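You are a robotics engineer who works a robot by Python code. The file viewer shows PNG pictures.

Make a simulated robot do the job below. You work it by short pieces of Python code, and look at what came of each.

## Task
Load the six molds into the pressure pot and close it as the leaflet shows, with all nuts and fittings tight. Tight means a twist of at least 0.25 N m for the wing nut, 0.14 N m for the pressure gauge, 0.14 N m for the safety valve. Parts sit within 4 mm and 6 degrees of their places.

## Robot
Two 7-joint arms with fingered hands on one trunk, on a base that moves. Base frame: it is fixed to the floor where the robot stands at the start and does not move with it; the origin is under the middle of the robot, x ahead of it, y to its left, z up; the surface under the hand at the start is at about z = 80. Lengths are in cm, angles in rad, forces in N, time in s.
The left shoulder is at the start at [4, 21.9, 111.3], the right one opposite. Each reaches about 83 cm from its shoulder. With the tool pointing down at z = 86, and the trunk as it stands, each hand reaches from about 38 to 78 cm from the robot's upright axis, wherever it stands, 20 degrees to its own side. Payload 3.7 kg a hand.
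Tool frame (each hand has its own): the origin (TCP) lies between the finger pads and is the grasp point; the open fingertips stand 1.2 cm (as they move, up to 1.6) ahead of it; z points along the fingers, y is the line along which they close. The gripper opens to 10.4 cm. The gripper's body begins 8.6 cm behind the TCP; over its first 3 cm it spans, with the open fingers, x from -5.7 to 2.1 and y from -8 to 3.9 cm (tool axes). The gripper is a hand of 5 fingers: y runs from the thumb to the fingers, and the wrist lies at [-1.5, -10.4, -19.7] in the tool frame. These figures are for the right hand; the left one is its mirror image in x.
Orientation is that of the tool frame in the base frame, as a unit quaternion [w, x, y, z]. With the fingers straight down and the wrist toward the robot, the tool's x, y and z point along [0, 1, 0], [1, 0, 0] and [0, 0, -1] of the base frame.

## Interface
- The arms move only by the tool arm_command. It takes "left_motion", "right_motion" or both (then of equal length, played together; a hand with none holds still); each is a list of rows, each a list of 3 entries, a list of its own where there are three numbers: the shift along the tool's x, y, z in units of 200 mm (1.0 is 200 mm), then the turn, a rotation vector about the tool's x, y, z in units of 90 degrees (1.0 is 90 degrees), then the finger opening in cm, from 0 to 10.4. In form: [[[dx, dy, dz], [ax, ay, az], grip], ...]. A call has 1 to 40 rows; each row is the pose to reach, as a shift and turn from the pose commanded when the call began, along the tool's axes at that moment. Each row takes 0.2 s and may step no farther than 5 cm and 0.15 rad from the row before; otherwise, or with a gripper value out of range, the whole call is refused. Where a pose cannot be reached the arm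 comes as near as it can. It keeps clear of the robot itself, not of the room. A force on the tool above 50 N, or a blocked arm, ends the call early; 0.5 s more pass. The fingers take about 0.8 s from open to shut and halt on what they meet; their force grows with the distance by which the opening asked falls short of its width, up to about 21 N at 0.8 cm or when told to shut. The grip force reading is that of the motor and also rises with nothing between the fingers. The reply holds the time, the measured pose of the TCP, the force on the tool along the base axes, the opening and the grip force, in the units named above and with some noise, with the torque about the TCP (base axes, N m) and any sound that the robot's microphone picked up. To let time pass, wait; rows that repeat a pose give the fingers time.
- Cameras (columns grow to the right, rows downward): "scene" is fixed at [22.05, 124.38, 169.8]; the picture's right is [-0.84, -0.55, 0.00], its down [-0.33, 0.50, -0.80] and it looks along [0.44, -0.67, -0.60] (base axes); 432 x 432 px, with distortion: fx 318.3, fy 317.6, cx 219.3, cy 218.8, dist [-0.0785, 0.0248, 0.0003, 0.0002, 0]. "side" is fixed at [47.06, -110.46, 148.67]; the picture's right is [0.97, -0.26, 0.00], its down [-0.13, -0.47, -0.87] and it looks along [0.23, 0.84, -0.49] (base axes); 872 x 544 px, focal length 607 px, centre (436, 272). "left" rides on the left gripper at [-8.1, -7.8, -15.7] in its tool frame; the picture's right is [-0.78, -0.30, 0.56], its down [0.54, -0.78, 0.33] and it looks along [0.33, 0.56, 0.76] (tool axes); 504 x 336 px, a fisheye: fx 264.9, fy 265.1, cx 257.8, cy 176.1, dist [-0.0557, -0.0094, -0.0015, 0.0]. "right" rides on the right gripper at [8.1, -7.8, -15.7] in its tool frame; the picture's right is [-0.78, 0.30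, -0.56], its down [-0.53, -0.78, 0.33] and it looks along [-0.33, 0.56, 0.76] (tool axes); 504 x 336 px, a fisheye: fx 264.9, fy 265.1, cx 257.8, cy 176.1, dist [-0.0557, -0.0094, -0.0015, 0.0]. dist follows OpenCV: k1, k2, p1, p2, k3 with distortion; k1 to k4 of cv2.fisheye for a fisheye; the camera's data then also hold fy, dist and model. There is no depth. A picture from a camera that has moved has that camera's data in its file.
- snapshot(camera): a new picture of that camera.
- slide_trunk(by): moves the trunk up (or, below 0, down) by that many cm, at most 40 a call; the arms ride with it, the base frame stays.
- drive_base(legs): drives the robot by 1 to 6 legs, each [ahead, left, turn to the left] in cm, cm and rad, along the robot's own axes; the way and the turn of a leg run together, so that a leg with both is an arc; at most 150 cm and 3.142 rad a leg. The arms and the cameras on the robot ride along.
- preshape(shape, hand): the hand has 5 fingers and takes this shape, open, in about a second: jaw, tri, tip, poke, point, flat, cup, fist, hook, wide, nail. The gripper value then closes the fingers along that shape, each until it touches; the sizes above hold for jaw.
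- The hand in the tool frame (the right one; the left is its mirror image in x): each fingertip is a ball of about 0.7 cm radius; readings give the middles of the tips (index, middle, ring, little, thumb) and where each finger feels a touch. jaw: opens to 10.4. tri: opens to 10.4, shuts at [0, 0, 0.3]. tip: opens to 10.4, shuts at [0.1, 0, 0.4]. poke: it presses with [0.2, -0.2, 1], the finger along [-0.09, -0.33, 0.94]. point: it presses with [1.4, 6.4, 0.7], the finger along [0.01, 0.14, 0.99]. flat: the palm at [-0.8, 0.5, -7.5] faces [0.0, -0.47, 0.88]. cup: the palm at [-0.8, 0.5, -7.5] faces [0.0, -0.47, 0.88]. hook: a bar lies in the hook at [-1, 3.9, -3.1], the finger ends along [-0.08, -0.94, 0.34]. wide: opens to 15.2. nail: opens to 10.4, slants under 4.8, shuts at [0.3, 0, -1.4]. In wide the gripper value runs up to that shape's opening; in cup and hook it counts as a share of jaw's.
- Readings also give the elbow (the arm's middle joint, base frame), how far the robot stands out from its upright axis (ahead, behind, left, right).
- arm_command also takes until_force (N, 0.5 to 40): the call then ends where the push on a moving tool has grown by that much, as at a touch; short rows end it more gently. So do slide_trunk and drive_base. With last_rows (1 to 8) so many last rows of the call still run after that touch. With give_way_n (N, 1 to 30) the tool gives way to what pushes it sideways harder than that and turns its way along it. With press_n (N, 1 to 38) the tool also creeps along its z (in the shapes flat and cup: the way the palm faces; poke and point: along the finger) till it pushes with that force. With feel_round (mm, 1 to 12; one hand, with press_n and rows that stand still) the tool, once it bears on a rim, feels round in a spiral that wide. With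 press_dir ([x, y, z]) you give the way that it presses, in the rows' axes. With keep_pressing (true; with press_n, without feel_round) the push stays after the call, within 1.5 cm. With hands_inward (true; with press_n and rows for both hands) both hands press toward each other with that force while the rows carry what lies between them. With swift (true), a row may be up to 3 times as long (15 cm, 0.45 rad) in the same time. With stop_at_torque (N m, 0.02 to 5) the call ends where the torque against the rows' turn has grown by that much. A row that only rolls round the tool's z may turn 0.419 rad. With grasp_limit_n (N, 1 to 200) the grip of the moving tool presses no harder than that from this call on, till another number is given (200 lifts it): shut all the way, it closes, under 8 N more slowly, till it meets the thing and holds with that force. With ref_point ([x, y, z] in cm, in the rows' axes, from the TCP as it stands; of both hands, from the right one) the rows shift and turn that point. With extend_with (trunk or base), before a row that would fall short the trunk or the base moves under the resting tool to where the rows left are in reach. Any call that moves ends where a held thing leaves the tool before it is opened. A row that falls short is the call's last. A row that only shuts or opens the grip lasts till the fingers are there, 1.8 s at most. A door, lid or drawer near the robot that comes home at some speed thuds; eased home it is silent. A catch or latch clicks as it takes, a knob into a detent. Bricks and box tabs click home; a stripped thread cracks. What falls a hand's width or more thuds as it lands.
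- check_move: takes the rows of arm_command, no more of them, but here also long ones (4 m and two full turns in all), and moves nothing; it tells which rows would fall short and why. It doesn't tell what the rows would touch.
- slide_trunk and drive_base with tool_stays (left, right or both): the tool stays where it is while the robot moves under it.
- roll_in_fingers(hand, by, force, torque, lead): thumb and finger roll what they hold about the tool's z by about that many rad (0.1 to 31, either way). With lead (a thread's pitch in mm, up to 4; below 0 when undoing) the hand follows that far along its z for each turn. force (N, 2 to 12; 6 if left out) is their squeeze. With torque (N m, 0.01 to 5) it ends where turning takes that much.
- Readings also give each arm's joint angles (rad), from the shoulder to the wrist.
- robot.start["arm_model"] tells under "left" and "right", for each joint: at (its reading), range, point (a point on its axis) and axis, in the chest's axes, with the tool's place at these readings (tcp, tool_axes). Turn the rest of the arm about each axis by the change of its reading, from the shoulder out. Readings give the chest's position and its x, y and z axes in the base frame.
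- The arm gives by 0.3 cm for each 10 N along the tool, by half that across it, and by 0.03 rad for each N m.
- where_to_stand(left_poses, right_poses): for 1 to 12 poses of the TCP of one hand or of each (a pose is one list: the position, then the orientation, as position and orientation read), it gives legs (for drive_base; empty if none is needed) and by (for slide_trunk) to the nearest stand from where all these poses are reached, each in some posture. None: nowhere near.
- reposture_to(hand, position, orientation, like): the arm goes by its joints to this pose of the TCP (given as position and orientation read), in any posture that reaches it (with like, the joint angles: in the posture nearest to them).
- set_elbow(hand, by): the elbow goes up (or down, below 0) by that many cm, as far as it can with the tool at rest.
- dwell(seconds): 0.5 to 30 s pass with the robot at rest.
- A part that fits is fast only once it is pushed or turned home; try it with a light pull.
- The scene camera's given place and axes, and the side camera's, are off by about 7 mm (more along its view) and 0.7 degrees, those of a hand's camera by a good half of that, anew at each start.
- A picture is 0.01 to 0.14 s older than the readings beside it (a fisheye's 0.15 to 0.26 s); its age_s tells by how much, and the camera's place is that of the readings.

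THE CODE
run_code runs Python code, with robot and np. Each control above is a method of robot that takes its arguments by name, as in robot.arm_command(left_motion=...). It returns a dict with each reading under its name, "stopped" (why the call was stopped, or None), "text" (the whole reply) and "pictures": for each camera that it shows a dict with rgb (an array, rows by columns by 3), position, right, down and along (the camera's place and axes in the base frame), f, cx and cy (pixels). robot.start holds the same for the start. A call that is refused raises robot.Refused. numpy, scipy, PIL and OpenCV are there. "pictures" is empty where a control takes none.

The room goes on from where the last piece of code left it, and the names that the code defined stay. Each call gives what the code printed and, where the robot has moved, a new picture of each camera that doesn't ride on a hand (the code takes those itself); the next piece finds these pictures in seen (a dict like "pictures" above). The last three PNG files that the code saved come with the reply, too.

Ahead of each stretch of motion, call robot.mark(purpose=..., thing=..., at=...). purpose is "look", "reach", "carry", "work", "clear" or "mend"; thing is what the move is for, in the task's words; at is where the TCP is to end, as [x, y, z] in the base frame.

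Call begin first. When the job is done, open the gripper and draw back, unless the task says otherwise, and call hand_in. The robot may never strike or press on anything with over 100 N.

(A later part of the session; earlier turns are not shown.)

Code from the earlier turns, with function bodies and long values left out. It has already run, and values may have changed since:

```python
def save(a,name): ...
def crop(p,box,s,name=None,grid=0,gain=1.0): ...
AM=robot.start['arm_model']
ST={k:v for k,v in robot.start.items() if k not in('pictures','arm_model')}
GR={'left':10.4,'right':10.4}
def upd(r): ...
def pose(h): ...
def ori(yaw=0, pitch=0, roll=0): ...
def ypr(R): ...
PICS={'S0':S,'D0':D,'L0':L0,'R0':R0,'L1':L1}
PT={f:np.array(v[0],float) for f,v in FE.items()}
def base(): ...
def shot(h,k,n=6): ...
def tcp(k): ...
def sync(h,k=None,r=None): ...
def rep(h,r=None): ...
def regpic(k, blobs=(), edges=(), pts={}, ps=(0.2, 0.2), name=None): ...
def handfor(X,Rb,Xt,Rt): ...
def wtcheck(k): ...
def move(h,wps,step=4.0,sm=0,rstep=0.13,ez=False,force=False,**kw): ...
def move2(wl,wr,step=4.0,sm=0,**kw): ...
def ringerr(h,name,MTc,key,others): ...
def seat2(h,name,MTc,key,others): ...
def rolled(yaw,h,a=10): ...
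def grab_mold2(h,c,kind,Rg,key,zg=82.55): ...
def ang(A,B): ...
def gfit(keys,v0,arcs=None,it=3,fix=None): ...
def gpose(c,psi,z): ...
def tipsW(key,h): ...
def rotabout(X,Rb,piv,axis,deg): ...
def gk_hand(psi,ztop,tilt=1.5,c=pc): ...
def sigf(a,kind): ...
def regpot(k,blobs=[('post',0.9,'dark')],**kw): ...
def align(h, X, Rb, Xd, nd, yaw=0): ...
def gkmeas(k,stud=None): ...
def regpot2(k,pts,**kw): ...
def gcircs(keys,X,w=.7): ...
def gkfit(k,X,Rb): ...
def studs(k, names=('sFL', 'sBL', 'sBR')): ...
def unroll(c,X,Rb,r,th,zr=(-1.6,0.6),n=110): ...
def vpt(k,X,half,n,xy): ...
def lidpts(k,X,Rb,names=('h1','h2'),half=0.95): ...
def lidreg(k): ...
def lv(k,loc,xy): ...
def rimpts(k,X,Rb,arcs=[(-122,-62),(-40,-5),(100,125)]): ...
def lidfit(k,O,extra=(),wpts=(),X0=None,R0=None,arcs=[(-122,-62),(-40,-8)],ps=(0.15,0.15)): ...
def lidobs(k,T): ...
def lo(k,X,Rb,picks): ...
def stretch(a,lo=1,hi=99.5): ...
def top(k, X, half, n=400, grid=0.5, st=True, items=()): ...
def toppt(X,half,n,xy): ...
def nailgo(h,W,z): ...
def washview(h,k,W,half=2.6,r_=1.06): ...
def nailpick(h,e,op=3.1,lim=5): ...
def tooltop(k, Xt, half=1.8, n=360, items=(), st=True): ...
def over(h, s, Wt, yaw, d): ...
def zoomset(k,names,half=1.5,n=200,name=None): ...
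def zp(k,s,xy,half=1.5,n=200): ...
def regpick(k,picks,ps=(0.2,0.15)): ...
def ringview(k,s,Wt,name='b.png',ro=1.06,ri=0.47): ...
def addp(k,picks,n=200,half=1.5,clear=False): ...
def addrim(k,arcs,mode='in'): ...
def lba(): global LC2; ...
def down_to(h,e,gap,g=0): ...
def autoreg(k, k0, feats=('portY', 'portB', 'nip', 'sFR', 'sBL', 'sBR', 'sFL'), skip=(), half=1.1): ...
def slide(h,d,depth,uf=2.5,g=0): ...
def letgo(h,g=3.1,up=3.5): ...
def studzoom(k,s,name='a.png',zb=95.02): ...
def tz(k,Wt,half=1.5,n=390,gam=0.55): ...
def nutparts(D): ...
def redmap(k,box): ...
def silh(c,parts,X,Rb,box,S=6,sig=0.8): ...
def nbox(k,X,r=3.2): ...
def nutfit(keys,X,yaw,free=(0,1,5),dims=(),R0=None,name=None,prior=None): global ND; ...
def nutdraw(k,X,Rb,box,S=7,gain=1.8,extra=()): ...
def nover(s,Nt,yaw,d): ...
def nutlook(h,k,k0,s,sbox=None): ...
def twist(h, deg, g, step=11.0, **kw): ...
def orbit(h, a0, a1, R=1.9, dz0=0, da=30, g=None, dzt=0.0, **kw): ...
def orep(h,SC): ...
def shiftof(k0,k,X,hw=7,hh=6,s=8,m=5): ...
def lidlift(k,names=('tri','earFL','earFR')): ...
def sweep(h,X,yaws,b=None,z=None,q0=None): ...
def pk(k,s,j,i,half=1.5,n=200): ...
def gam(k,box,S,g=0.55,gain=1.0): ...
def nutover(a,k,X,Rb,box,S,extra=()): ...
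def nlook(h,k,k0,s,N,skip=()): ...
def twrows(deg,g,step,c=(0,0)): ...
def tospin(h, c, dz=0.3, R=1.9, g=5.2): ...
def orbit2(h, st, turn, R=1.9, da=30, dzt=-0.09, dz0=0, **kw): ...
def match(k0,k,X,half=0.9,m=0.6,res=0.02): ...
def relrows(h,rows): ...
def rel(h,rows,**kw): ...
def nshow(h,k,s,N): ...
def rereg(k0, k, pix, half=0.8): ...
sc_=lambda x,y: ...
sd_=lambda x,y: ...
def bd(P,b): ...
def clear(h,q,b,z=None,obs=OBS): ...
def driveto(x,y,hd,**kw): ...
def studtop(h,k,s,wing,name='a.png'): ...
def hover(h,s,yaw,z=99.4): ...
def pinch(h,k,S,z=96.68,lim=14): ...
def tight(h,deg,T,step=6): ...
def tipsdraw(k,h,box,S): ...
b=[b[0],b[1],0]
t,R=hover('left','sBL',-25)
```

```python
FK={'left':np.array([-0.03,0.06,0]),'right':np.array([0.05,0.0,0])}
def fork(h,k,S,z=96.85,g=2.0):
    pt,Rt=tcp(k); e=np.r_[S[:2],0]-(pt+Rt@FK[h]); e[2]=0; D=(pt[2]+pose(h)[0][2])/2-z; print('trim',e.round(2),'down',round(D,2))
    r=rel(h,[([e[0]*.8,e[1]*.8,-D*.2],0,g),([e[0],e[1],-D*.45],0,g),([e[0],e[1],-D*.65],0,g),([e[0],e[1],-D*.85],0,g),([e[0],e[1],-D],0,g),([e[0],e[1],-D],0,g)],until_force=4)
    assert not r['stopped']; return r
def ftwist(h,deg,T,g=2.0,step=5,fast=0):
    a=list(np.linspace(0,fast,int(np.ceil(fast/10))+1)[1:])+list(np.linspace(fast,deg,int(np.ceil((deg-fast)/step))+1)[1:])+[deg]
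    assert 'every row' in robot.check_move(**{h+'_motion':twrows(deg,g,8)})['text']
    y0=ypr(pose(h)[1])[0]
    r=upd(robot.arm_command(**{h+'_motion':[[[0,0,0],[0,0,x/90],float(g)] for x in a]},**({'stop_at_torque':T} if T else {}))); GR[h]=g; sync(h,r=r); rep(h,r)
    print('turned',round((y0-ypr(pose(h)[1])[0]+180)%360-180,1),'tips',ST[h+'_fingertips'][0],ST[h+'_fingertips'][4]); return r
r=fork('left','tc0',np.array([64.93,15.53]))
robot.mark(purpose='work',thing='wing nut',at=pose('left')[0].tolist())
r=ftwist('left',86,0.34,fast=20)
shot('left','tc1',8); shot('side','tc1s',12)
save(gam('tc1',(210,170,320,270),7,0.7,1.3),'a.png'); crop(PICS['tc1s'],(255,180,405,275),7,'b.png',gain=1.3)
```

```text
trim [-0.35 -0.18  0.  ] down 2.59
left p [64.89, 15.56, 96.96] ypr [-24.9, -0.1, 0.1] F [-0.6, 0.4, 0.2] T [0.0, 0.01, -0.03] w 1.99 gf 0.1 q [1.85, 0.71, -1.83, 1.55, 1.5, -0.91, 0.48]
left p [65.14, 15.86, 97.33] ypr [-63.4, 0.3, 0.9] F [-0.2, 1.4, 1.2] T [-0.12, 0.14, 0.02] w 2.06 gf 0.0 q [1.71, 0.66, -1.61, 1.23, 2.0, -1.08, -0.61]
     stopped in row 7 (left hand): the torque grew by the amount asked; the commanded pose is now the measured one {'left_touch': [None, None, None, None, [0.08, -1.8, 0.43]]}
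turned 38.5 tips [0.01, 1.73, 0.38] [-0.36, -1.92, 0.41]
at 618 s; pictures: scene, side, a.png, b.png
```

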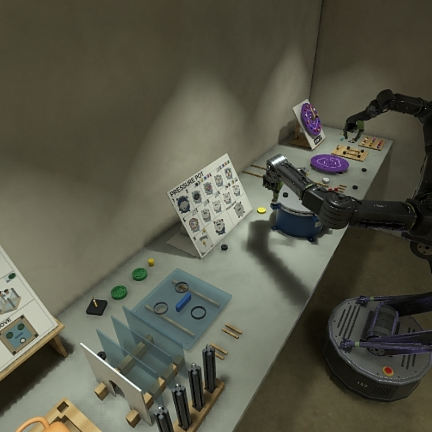

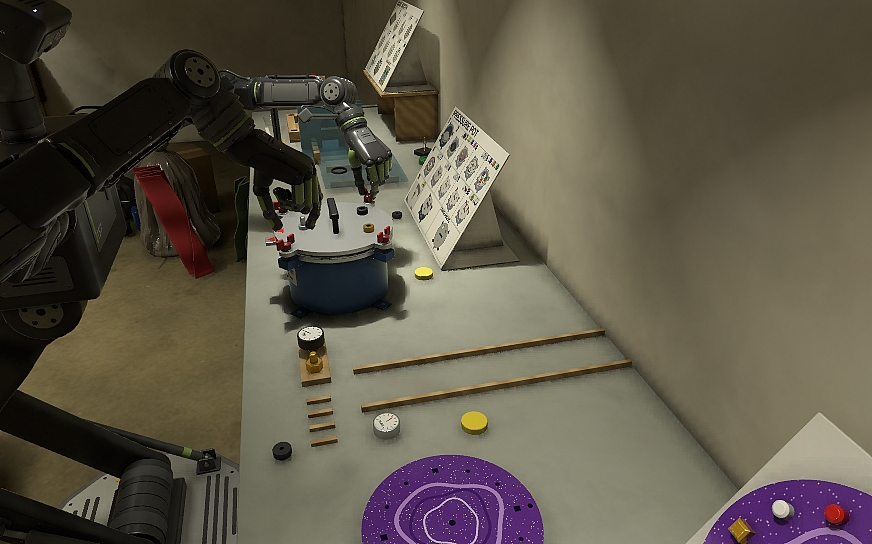

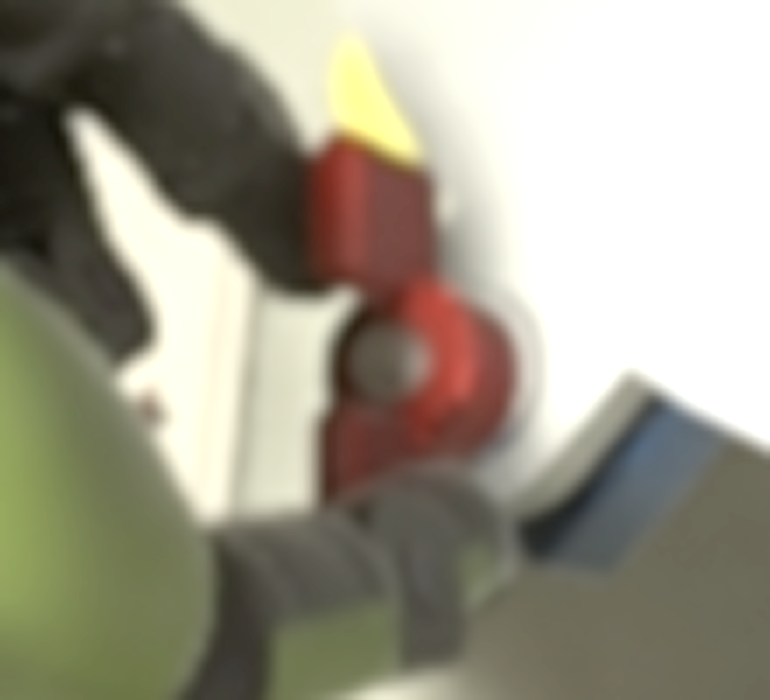

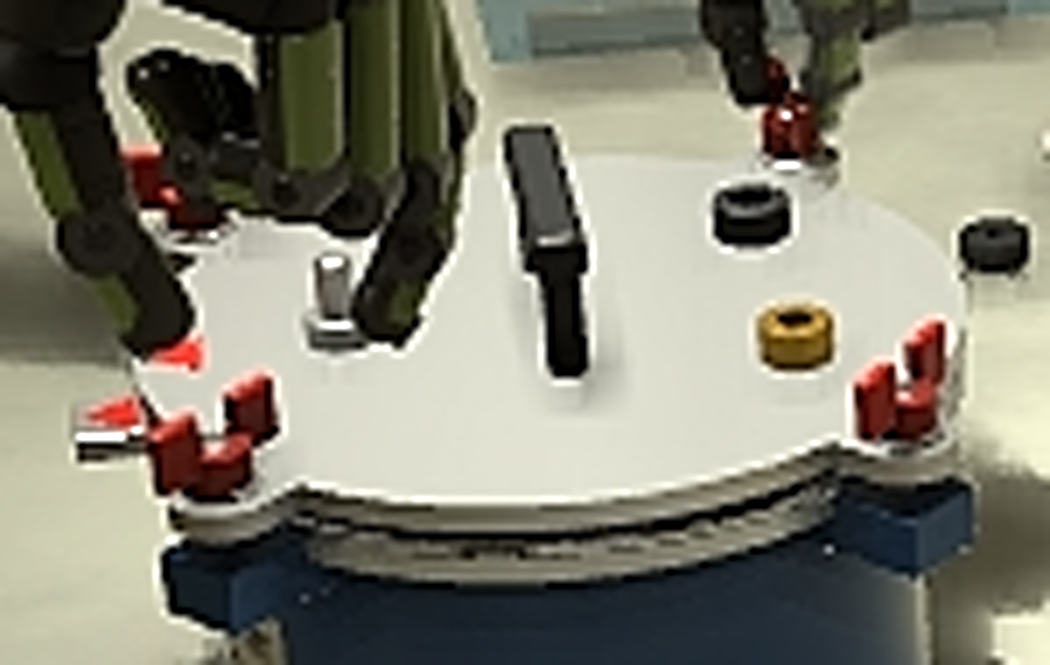

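```python
robot.mark(purpose='clear',thing='wing nut',at=[65,15.8,100])
r=rel('left',[([0,0,0.3],7,2.0),([0,0,1.3],14,2.0),([0,0,2.7],20,2.0)])
t,R=hover('left','sFL',45)
robot.mark(purpose='reach',thing='wing nut',at=(t-[0,0,2.5]).tolist())
r=move('left',[([58,17,101],ori(-10),2.0),(t+[1.5,0.5,1.2],ori(38),2.0),(t,R,2.0,1.2)],sm=1,ez=True)
Xn,Rn=studtop('left','tb0','sFL',-16); print(ST['left_fingertips'])
```

```text
left p [65.1, 15.96, 99.84] ypr [-43.3, 0.3, 0.8] F [0.8, 0.5, 0.5] T [0.0, 0.02, -0.01] w 2.06 gf 0.0 q [1.84, 0.71, -1.73, 1.41, 1.8, -0.97, -0.08]
left p [46.54, 14.59, 99.55] ypr [45.0, -0.0, 0.3] F [-0.3, 0.0, -0.4] T [0.0, 0.0, -0.04] w 2.06 gf 0.0 q [2.17, 0.52, -1.92, 2.15, 1.51, -1.72, 2.3]
nut [46.41 14.63 95.5 ] zyx [-14.   0.   0.] {} rms 0.237
[[0.01, 1.73, 0.38], [0.94, -0.38, -4.69], [2.52, -0.78, -5.5], [3.57, -0.81, -6.2], [-0.02, -1.72, 0.34]]
at 623 s; pictures: scene, side, a.png
```

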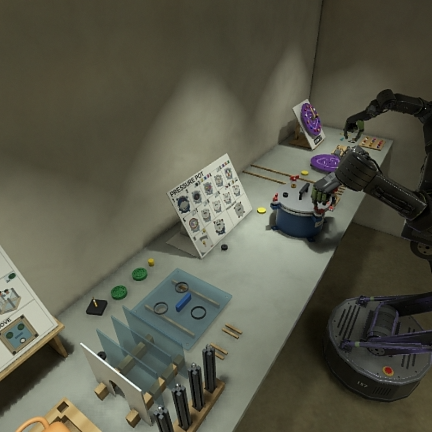

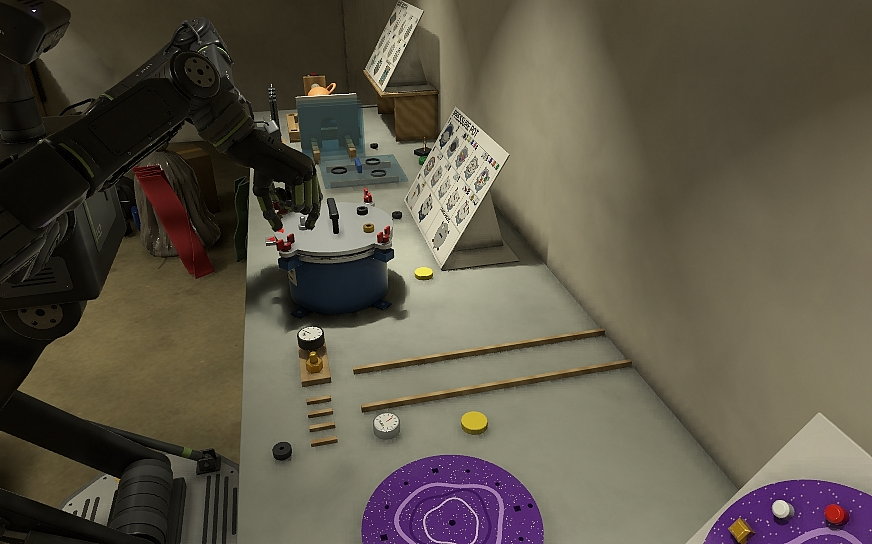

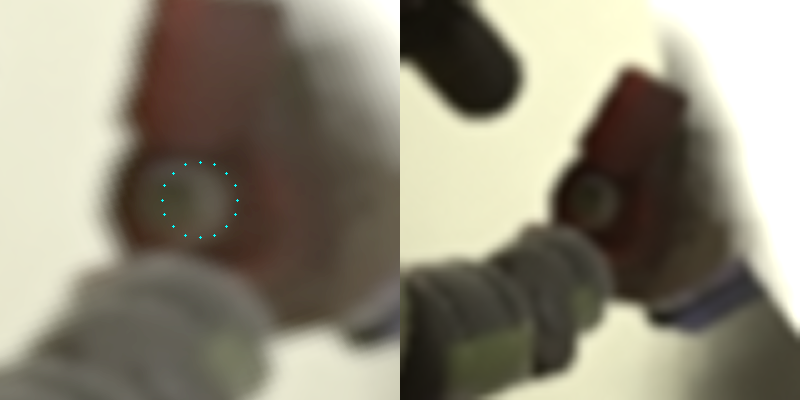

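```python
r=fork('left','tb0',PT['sFL'][:2]+[-0.01,0.24],z=96.8)
robot.mark(purpose='work',thing='wing nut',at=pose('left')[0].tolist())
r=ftwist('left',155,0.34,fast=20)
shot('left','tb1',8); shot('side','tb1s',12)
save(gam('tb1',(210,170,320,270),7,0.7,1.3),'a.png'); crop(PICS['tb1s'],(255,180,405,275),7,'b.png',gain=1.3)
Xn,Rn,_=nutfit(['tb1'],np.r_[PT['sFL'][:2],95.5],ypr(pose('left')[1])[0]-25,free=(0,1,5))
```

```text
trim [-0.03  0.14  0.  ] down 2.78
left p [46.46, 14.63, 96.86] ypr [44.9, -0.0, 0.2] F [0.7, -0.3, 0.0] T [-0.04, 0.0, 0.02] w 2.06 gf 0.0 q [2.11, 0.52, -1.95, 2.18, 1.45, -1.7, 2.35]
left p [46.48, 14.82, 97.15] ypr [-54.0, -0.1, 0.2] F [2.8, 6.2, 3.8] T [0.24, -0.07, 0.24] w 2.08 gf 0.1 q [2.07, 1.05, -1.95, 2.16, 1.7, -0.85, 0.16]
     stopped in row 19 (left hand): the torque grew by the amount asked; the commanded pose is now the measured one {}
turned 98.9 tips [0.01, 1.73, 0.38] [-0.2, -1.94, 0.35]
nut [46.2  14.47 95.5 ] zyx [-71.5   0.    0. ] {} rms 0.215
at 631 s; pictures: scene, side, a.png, b.png
```

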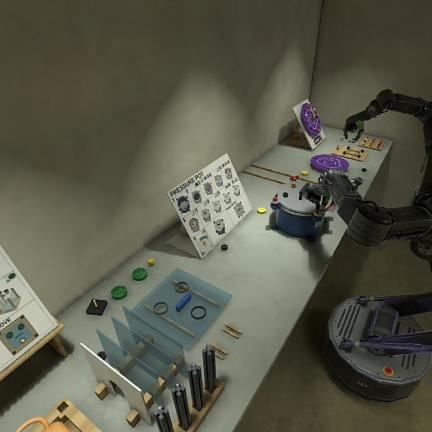

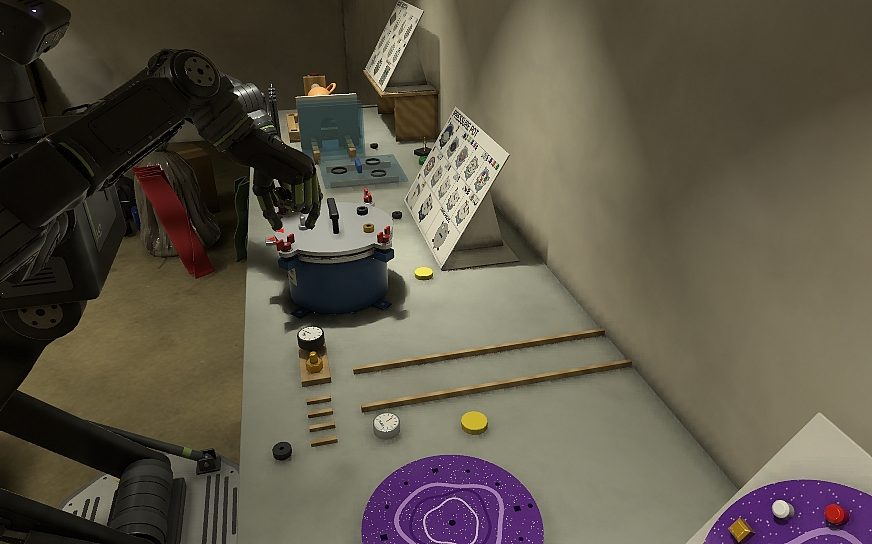

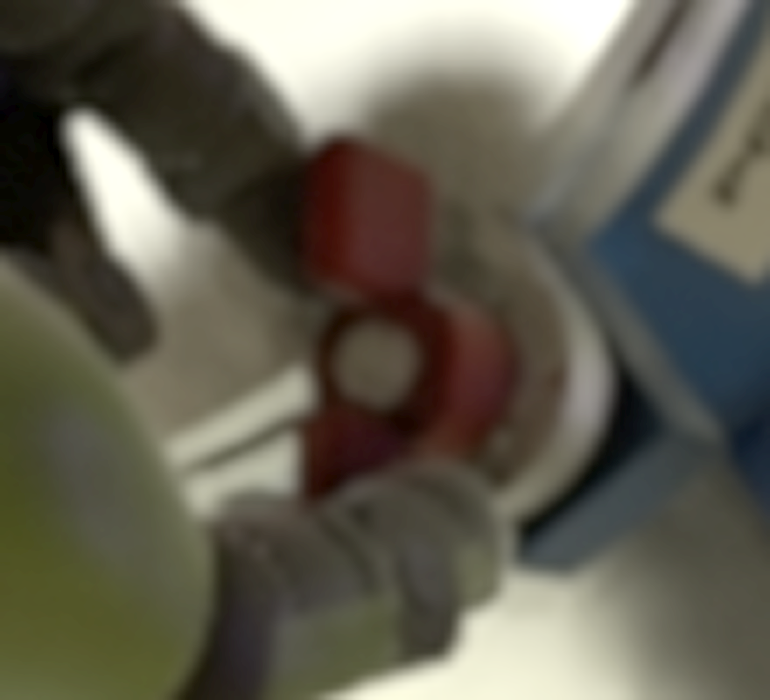

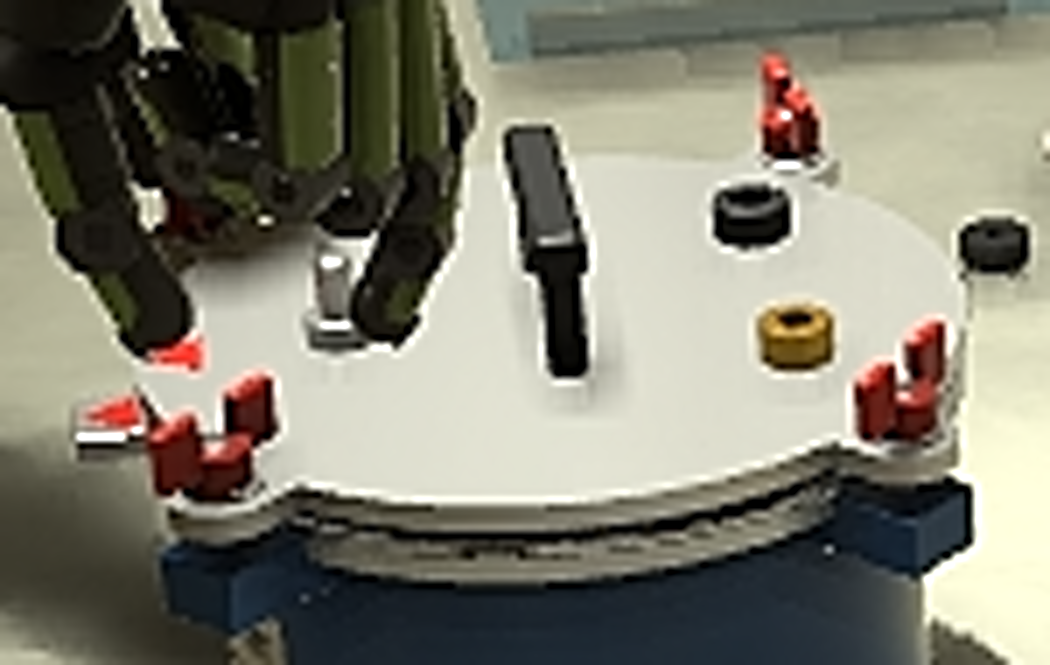

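```python
robot.mark(purpose='clear',thing='wing nut',at=[48,18,103])
r=rel('left',[([0,0,0.1],7,2.0),([0,0,1.0],13,2.0),([0,0,2.8],18,2.0),([1,2,5],22,2.0),([1.5,3,5.8],24,2.0)])
t,R=hover('right','sBR',-75)
robot.mark(purpose='reach',thing='wing nut',at=(t-[0,0,2.5]).tolist())
r=driveto(14,10,0)
r=move('right',[(t+[-2,-3,5],ori(-62),2.0),(t+[0,0,1.2],R,2.0),(t,R,2.0,1.2)],sm=1,ez=True)
Xn,Rn=studtop('right','ta0','sBR',50); print(ST['right_fingertips'])
print(robot.check_move(right_motion=twrows(60,2.0,8))['text'][:300])
```

```text
left p [48.08, 17.79, 102.92] ypr [-30.1, -0.2, 0.3] F [0.6, 0.8, 0.9] T [0.0, 0.03, 0.0] w 1.98 gf 0.1 q [2.22, 1.06, -1.9, 2.17, 1.59, -1.06, 0.62]
base [14.08, 9.9, -0.002] chest [14.38, 9.83, 111.3]
left p [56.51, 27.48, 102.89] ypr [-30.1, -0.3, 0.3] F [-0.4, -0.3, 0.5] T [0.02, -0.02, 0.01] w 1.98 gf 0.0 q [2.22, 1.06, -1.9, 2.17, 1.59, -1.06, 0.62]
right p [56.26, -19.04, 112.0] ypr [-9.6, 0.1, -0.1] F [-0.4, -0.2, 0.8] T [0.04, -0.04, -0.04] w 2.89 gf 0.2 q [2.56, 1.13, -1.99, 2.07, -1.55, 1.49, -2.11]
right p [64.61, -5.0, 99.34] ypr [-74.8, 0.2, 0.1] F [0.0, 0.1, 0.7] T [0.01, 0.0, 0.01] w 1.88 gf 0.0 q [2.14, 0.27, -2.12, 1.58, -1.44, 1.72, -0.74]
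nut [64.87 -5.08 95.5 ] zyx [51.8  0.   0. ] {} rms 0.161
[[-0.06, 1.64, 0.34], [-0.94, -0.26, -4.78], [-2.51, -0.67, -5.6], [-3.58, -0.78, -6.18], [0.04, -1.8, 0.31]]
every row is in reach
right fingertips at the last pose, as now bent (base frame): [[63.4, -6.1, 99.0], [64.1, -4.1, 104.1], [63.3, -2.7, 105.0], [62.6, -1.8, 105.6], [65.9, -3.7, 99.1]]
at 639 s; pictures: scene, side, a.png
```

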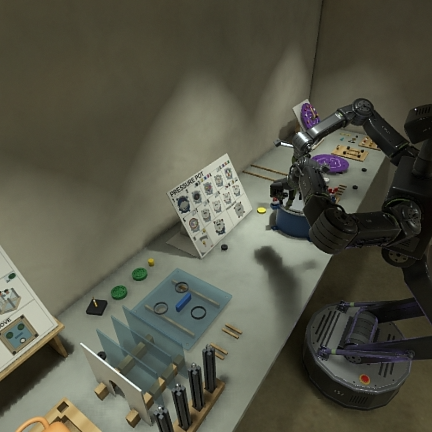

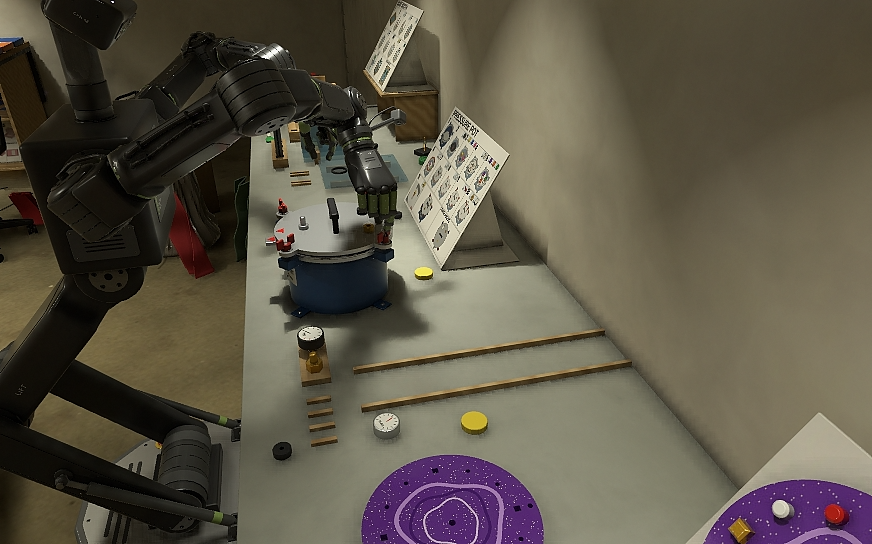

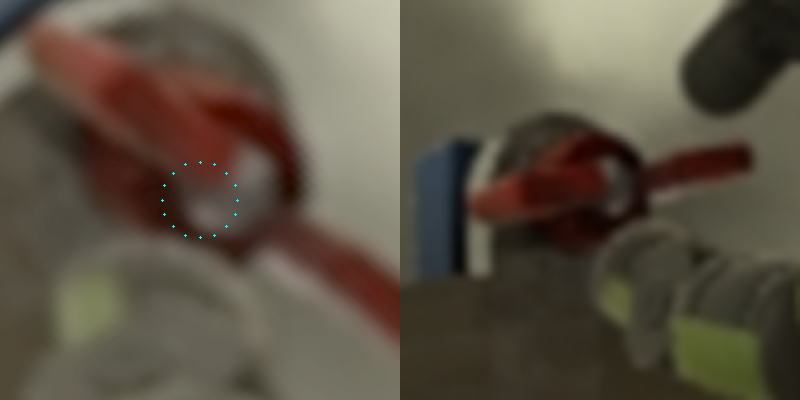

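```python
r=fork('right','ta0',np.array([64.77,-5.07]),z=96.8)
robot.mark(purpose='work',thing='wing nut',at=pose('right')[0].tolist())
print(robot.check_move(right_motion=twrows(72,2.0,8))['text'][:200])
r=ftwist('right',62,0.34,fast=10)
shot('right','ta1',8); shot('side','ta1s',12)
save(gam('ta1',(190,170,300,270),7,0.7,1.3),'a.png'); crop(PICS['ta1s'],(255,180,405,275),7,'b.png',gain=1.3)
Xn,Rn,_=nutfit(['ta1'],np.r_[PT['sBR'][:2],95.5],ypr(pose('right')[1])[0]-25,free=(0,1,5))
```

```text
trim [ 0.09 -0.06  0.  ] down 2.53
right p [64.73, -4.95, 96.74] ypr [-74.7, 0.2, 0.1] F [0.1, 0.3, 0.8] T [0.01, 0.01, -0.04] w 1.88 gf 0.0 q [2.1, 0.26, -2.14, 1.59, -1.47, 1.69, -0.71]
every row is in reach
right fingertips at the last pose, as now bent (base frame): [[63.2, -5.9, 96.4], [64.4, -4.1, 101.5], [63.9, -2.5, 102.4], [63.4, -1.5, 103.0], [66.2, -4.1, 96.5]]
right p [64.76, -5.01, 96.93] ypr [-137.1, 0.0, 0.2] F [1.9, -2.4, 5.0] T [-0.1, 0.05, 0.14] w 1.85 gf 0.1 q [1.94, 0.12, -2.16, 1.01, -0.99, 2.0, -0.04]
turned 62.4 tips [0.14, 1.79, 0.5] [-0.14, -1.88, 0.28]
nut [64.86 -4.86 95.5 ] zyx [-157.1    0.     0. ] {} rms 0.135
at 645 s; pictures: scene, side, a.png, b.png
```

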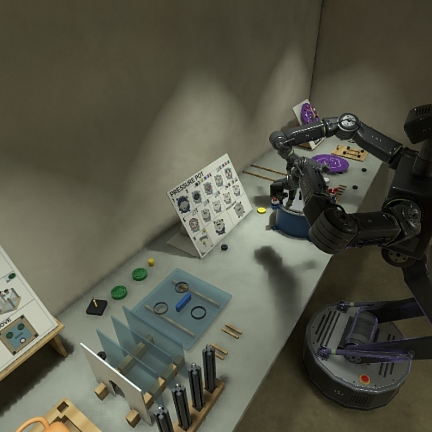

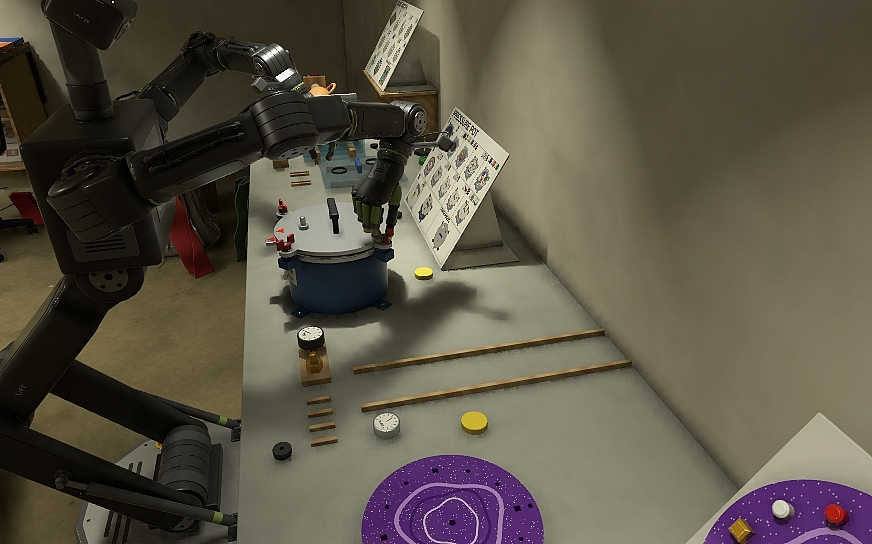

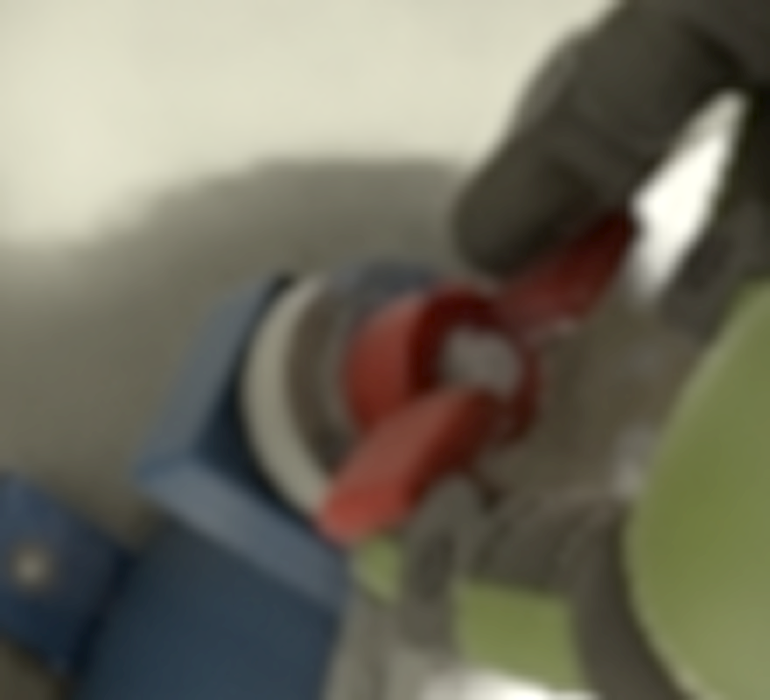

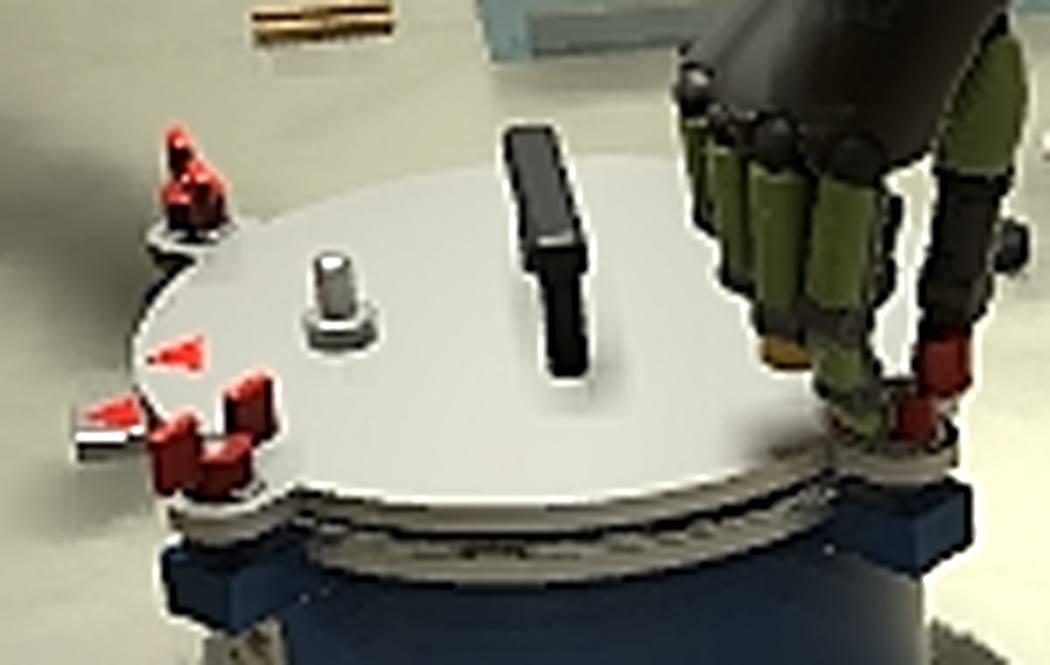

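```python
for d in (15,25,35,45,60):
    print(d,robot.check_move(right_motion=twrows(d,2.0,5))['text'][:420].replace('\n',' | '))
print(AM['right']['range'])
```

```text
15 every row is in reach | right fingertips at the last pose, as now bent (base frame): [[63.2, -5.9, 96.4], [64.5, -4.0, 101.5], [64.1, -2.4, 102.4], [63.6, -1.3, 103.0], [66.2, -3.9, 96.5]]
25 every row is in reach | right fingertips at the last pose, as now bent (base frame): [[63.1, -5.6, 96.4], [64.7, -4.0, 101.5], [64.5, -2.4, 102.4], [64.3, -1.2, 103.0], [66.4, -4.2, 96.5]]
35 every row is in reach | right fingertips at the last pose, as now bent (base frame): [[63.0, -5.3, 96.4], [64.8, -4.0, 101.5], [65.0, -2.4, 102.4], [64.9, -1.2, 103.0], [66.5, -4.5, 96.5]]
45 every row is in reach | right fingertips at the last pose, as now bent (base frame): [[62.9, -5.0, 96.4], [65.0, -4.1, 101.5], [65.4, -2.5, 102.4], [65.6, -1.3, 103.0], [66.6, -4.8, 96.5]]
60 every row is in reach | right fingertips at the last pose, as now bent (base frame): [[63.0, -4.6, 96.4], [65.2, -4.2, 101.5], [66.0, -2.8, 102.4], [66.5, -1.7, 103.0], [66.5, -5.3, 96.5]]
[[-1.15192, 2.96706], [-0.40143, 2.56563], [-2.56563, 2.56563], [0.03491, 2.51327], [-2.86234, 2.86234], [-2.00713, 2.00713], [-3.00197, 3.00197]]
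at 648 s; pictures: scene, side
```

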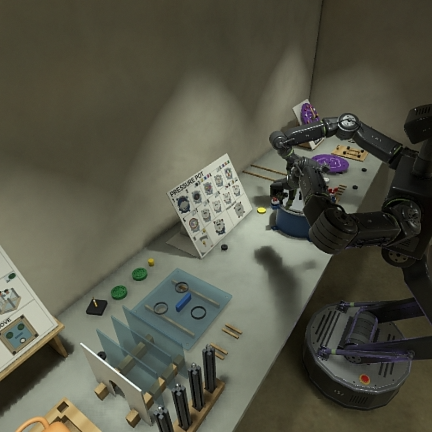

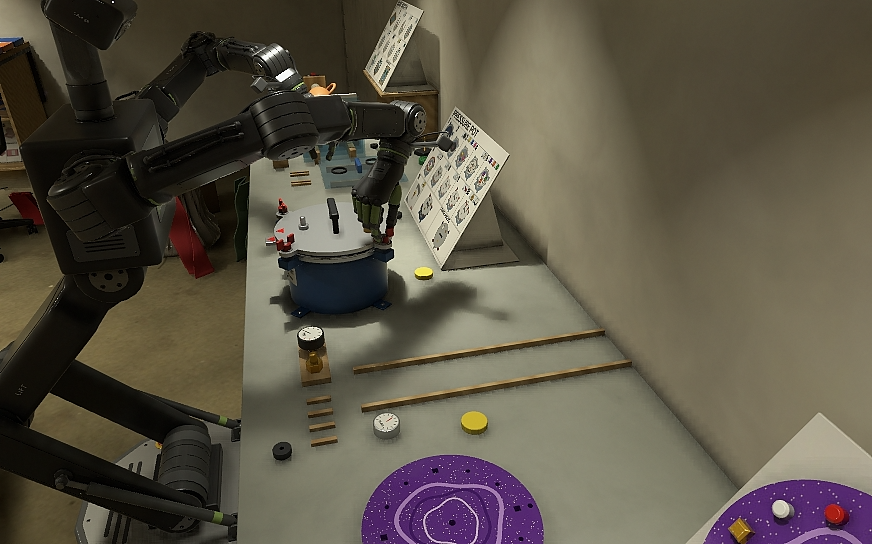

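```python
r=ftwist('right',55,0.22,step=4)
print(r['stopped'],ST['chest position'])
shot('right','ta2',8); shot('side','ta2s',12)
save(gam('ta2',(190,170,300,270),7,0.7,1.3),'a.png'); crop(PICS['ta2s'],(255,180,405,275),7,'b.png',gain=1.3)
Xn,Rn,_=nutfit(['ta2'],np.r_[PT['sBR'][:2],95.5],ypr(pose('right')[1])[0]-20,free=(0,1,5))
```

```text
right p [64.54, -5.08, 96.82] ypr [168.5, 0.5, 0.2] F [-1.8, -3.0, -3.5] T [-0.09, 0.19, 0.36] w 2.07 gf 0.1 q [1.88, 0.22, -2.18, 0.83, -0.56, 1.92, 0.71]
turned 54.4 tips [0.04, 1.78, 0.48] [-0.58, -1.98, 0.3]
None [14.41, 9.85, 111.62]
nut [64.77 -4.93 95.5 ] zyx [153.4   0.    0. ] {} rms 0.146
at 656 s; pictures: scene, side, a.png, b.png
```

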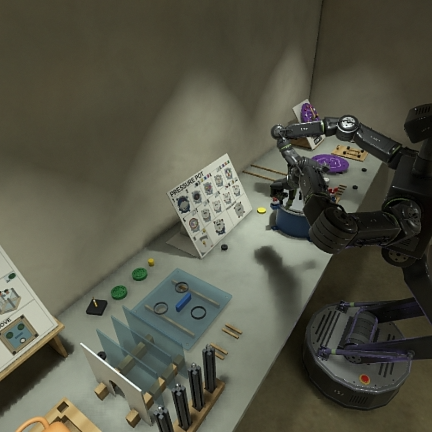

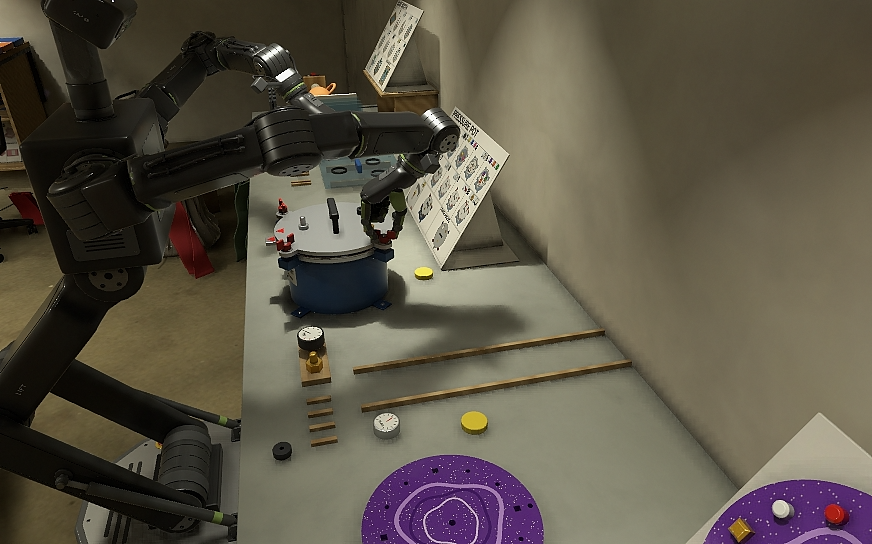

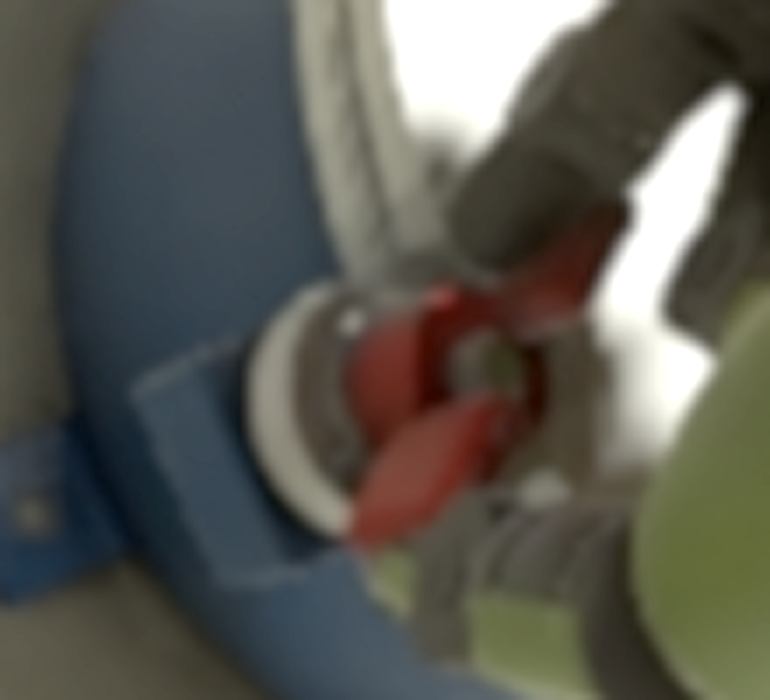

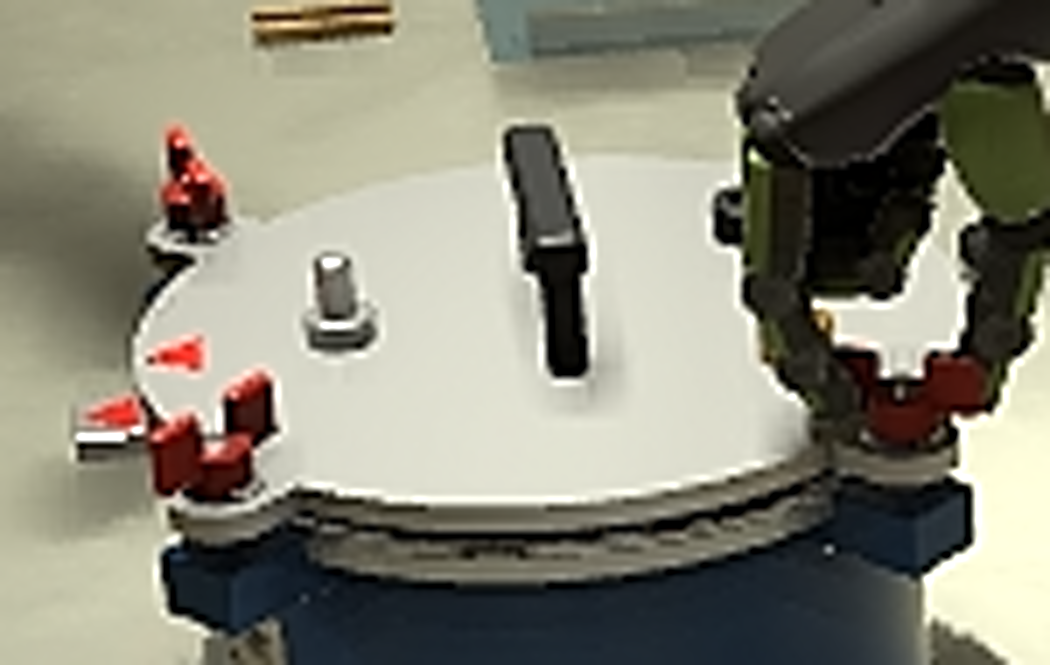

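```python
robot.mark(purpose='clear',thing='wing nut',at=[64.6,-5,100])
r=rel('right',[([0,0,0.0],8,2.0),([0,0,0.3],16,2.0),([0,0,1.4],24,2.0),([0,0,2.8],32,2.0)])
t,R=hover('right','sFR',-75)
robot.mark(purpose='reach',thing='wing nut',at=(t-[0,0,2.5]).tolist())
r=move('right',[([59,-6,101.5],ori(-125),2.0),(t+[2,-0.5,1.5],ori(-82),2.0),(t,R,2.0,1.2)],sm=1,ez=True,rstep=0.145)
Xn,Rn=studtop('right','td6','sFR',43); print(ST['right_fingertips'])
print(robot.check_move(right_motion=twrows(100,2.0,8))['text'][:300])
```

```text
right p [64.6, -5.05, 99.73] ypr [-160.2, 0.0, 0.2] F [0.2, 0.0, 0.8] T [-0.02, 0.02, 0.03] w 2.0 gf 0.0 q [2.02, 0.05, -2.42, 0.84, -0.59, 2.01, 0.15]
right p [46.11, -3.12, 99.12] ypr [-74.8, 0.2, -0.1] F [-0.9, -0.1, -0.6] T [0.04, 0.01, 0.01] w 2.0 gf 0.2 q [2.38, 0.28, -2.03, 2.21, -1.13, 1.66, -0.23]
nut [46.1 -3.2 95.5] zyx [46.  0.  0.] {} rms 0.147
[[0.0, 1.72, 0.4], [-0.94, -0.26, -4.78], [-2.51, -0.67, -5.6], [-3.63, -0.81, -6.25], [0.03, -1.82, 0.32]]
every row is in reach
right fingertips at the last pose, as now bent (base frame): [[44.4, -3.4, 98.9], [46.3, -2.3, 104.0], [46.6, -0.7, 104.9], [46.6, 0.4, 105.5], [47.9, -3.1, 99.0]]
at 661 s; pictures: scene, side, a.png
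```

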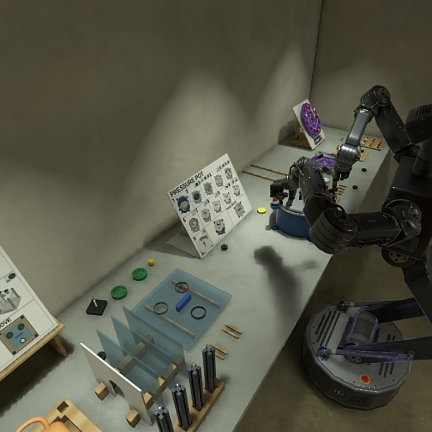

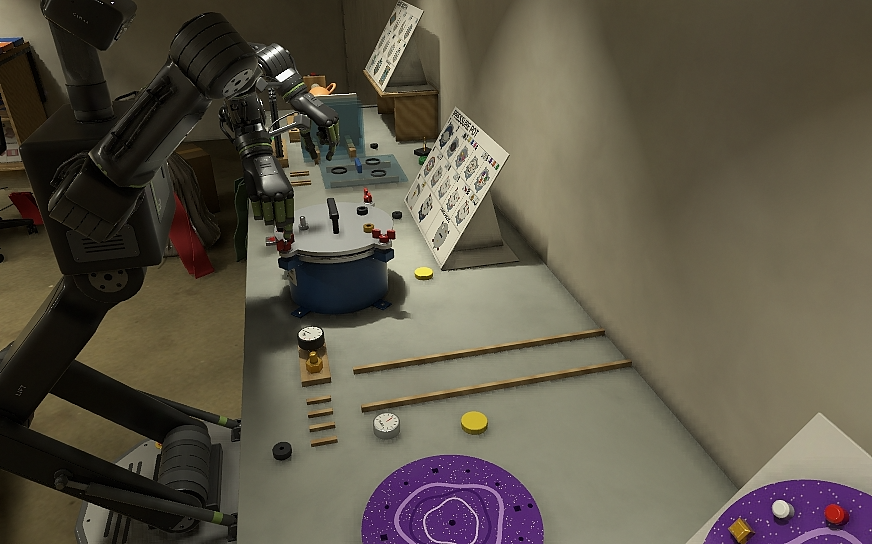

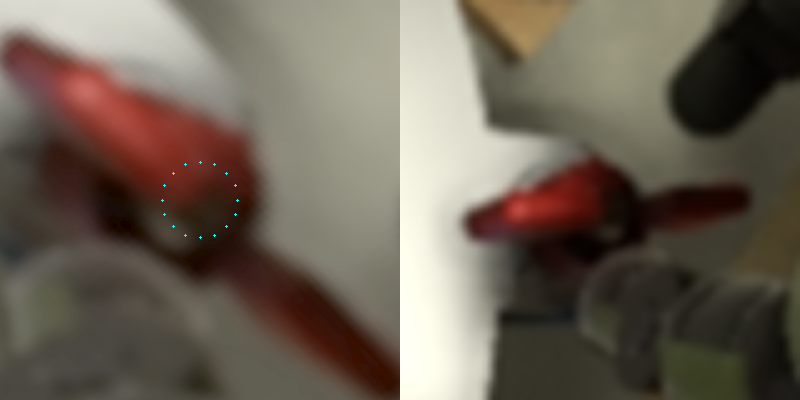

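```python
r=fork('right','td6',np.array([46.09,-3.15]),z=96.75)
robot.mark(purpose='work',thing='wing nut',at=pose('right')[0].tolist())
r=ftwist('right',44,0.45,fast=20,step=4)
shot('right','td7',8)
save(gam('td7',(190,170,300,270),7,0.7,1.3),'a.png')
Xn,Rn,_=nutfit(['td7'],np.r_[PT['sFR'][:2],95.5],ypr(pose('right')[1])[0]-17,free=(0,1,5))
```

```text
trim [-0.04 -0.05  0.  ] down 2.32
right p [46.13, -3.38, 96.88] ypr [-74.9, 0.3, -0.0] F [0.2, 0.9, 0.5] T [-0.01, 0.0, 0.04] w 2.0 gf 0.0 q [2.34, 0.26, -2.06, 2.23, -1.18, 1.62, -0.18]
right p [46.13, -3.42, 97.06] ypr [-118.8, 0.4, 0.1] F [3.2, -2.5, 0.3] T [-0.17, 0.01, 0.21] w 1.92 gf 0.0 q [2.31, 0.23, -2.18, 1.98, -0.81, 1.64, 0.22]
turned 43.8 tips [-0.01, 1.83, 0.47] [-0.17, -1.93, 0.31]
nut [46.14 -3.29 95.5 ] zyx [-139.3    0.     0. ] {} rms 0.188
at 665 s; pictures: scene, side, a.png
```

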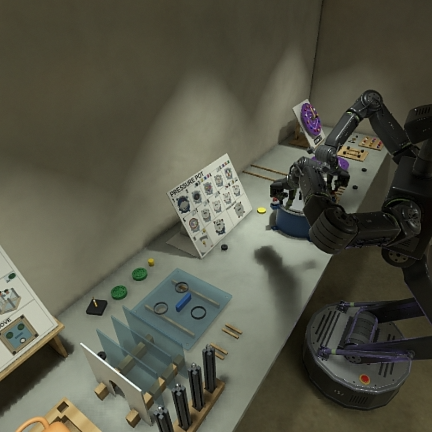

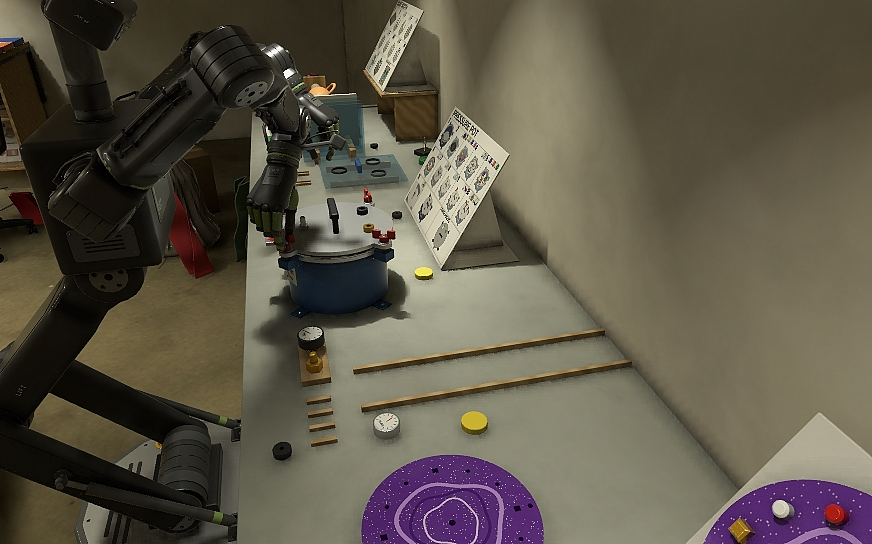

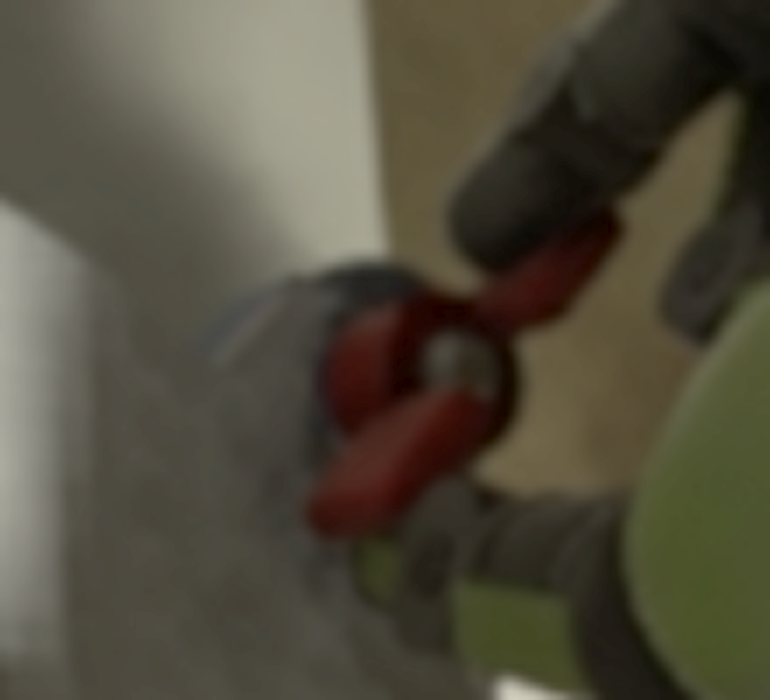

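```python
r=ftwist('right',35,0.22,step=4)
def wingnow(h,k,s):
    shot(h,k,8); save(gam(k,(190,170,300,270) if h=='right' else (210,170,320,270),7,0.7,1.3),'a.png')
    nutfit([k],np.r_[PT[s][:2],95.5],ypr(pose(h)[1])[0]-17,free=(0,1,5))
wingnow('right','td8','sFR')
```

```text
right p [46.17, -3.47, 96.96] ypr [-141.2, 0.6, 0.3] F [0.7, -1.7, 0.8] T [0.0, -0.03, 0.13] w 1.88 gf 0.0 q [2.3, 0.26, -2.26, 1.89, -0.64, 1.61, 0.43]
     stopped in row 7 (right hand): the torque grew by the amount asked; the commanded pose is now the measured one {'right_touch': [[-0.37, 1.99, 1.13], None, None, None, [0.07, -1.83, 0.23]]}
turned 22.4 tips [-0.01, 1.83, 0.47] [-0.32, -2.03, 0.23]
nut [46.41 -3.29 95.5 ] zyx [-160.3    0.     0. ] {} rms 0.184
at 671 s; pictures: scene, side, a.png
```

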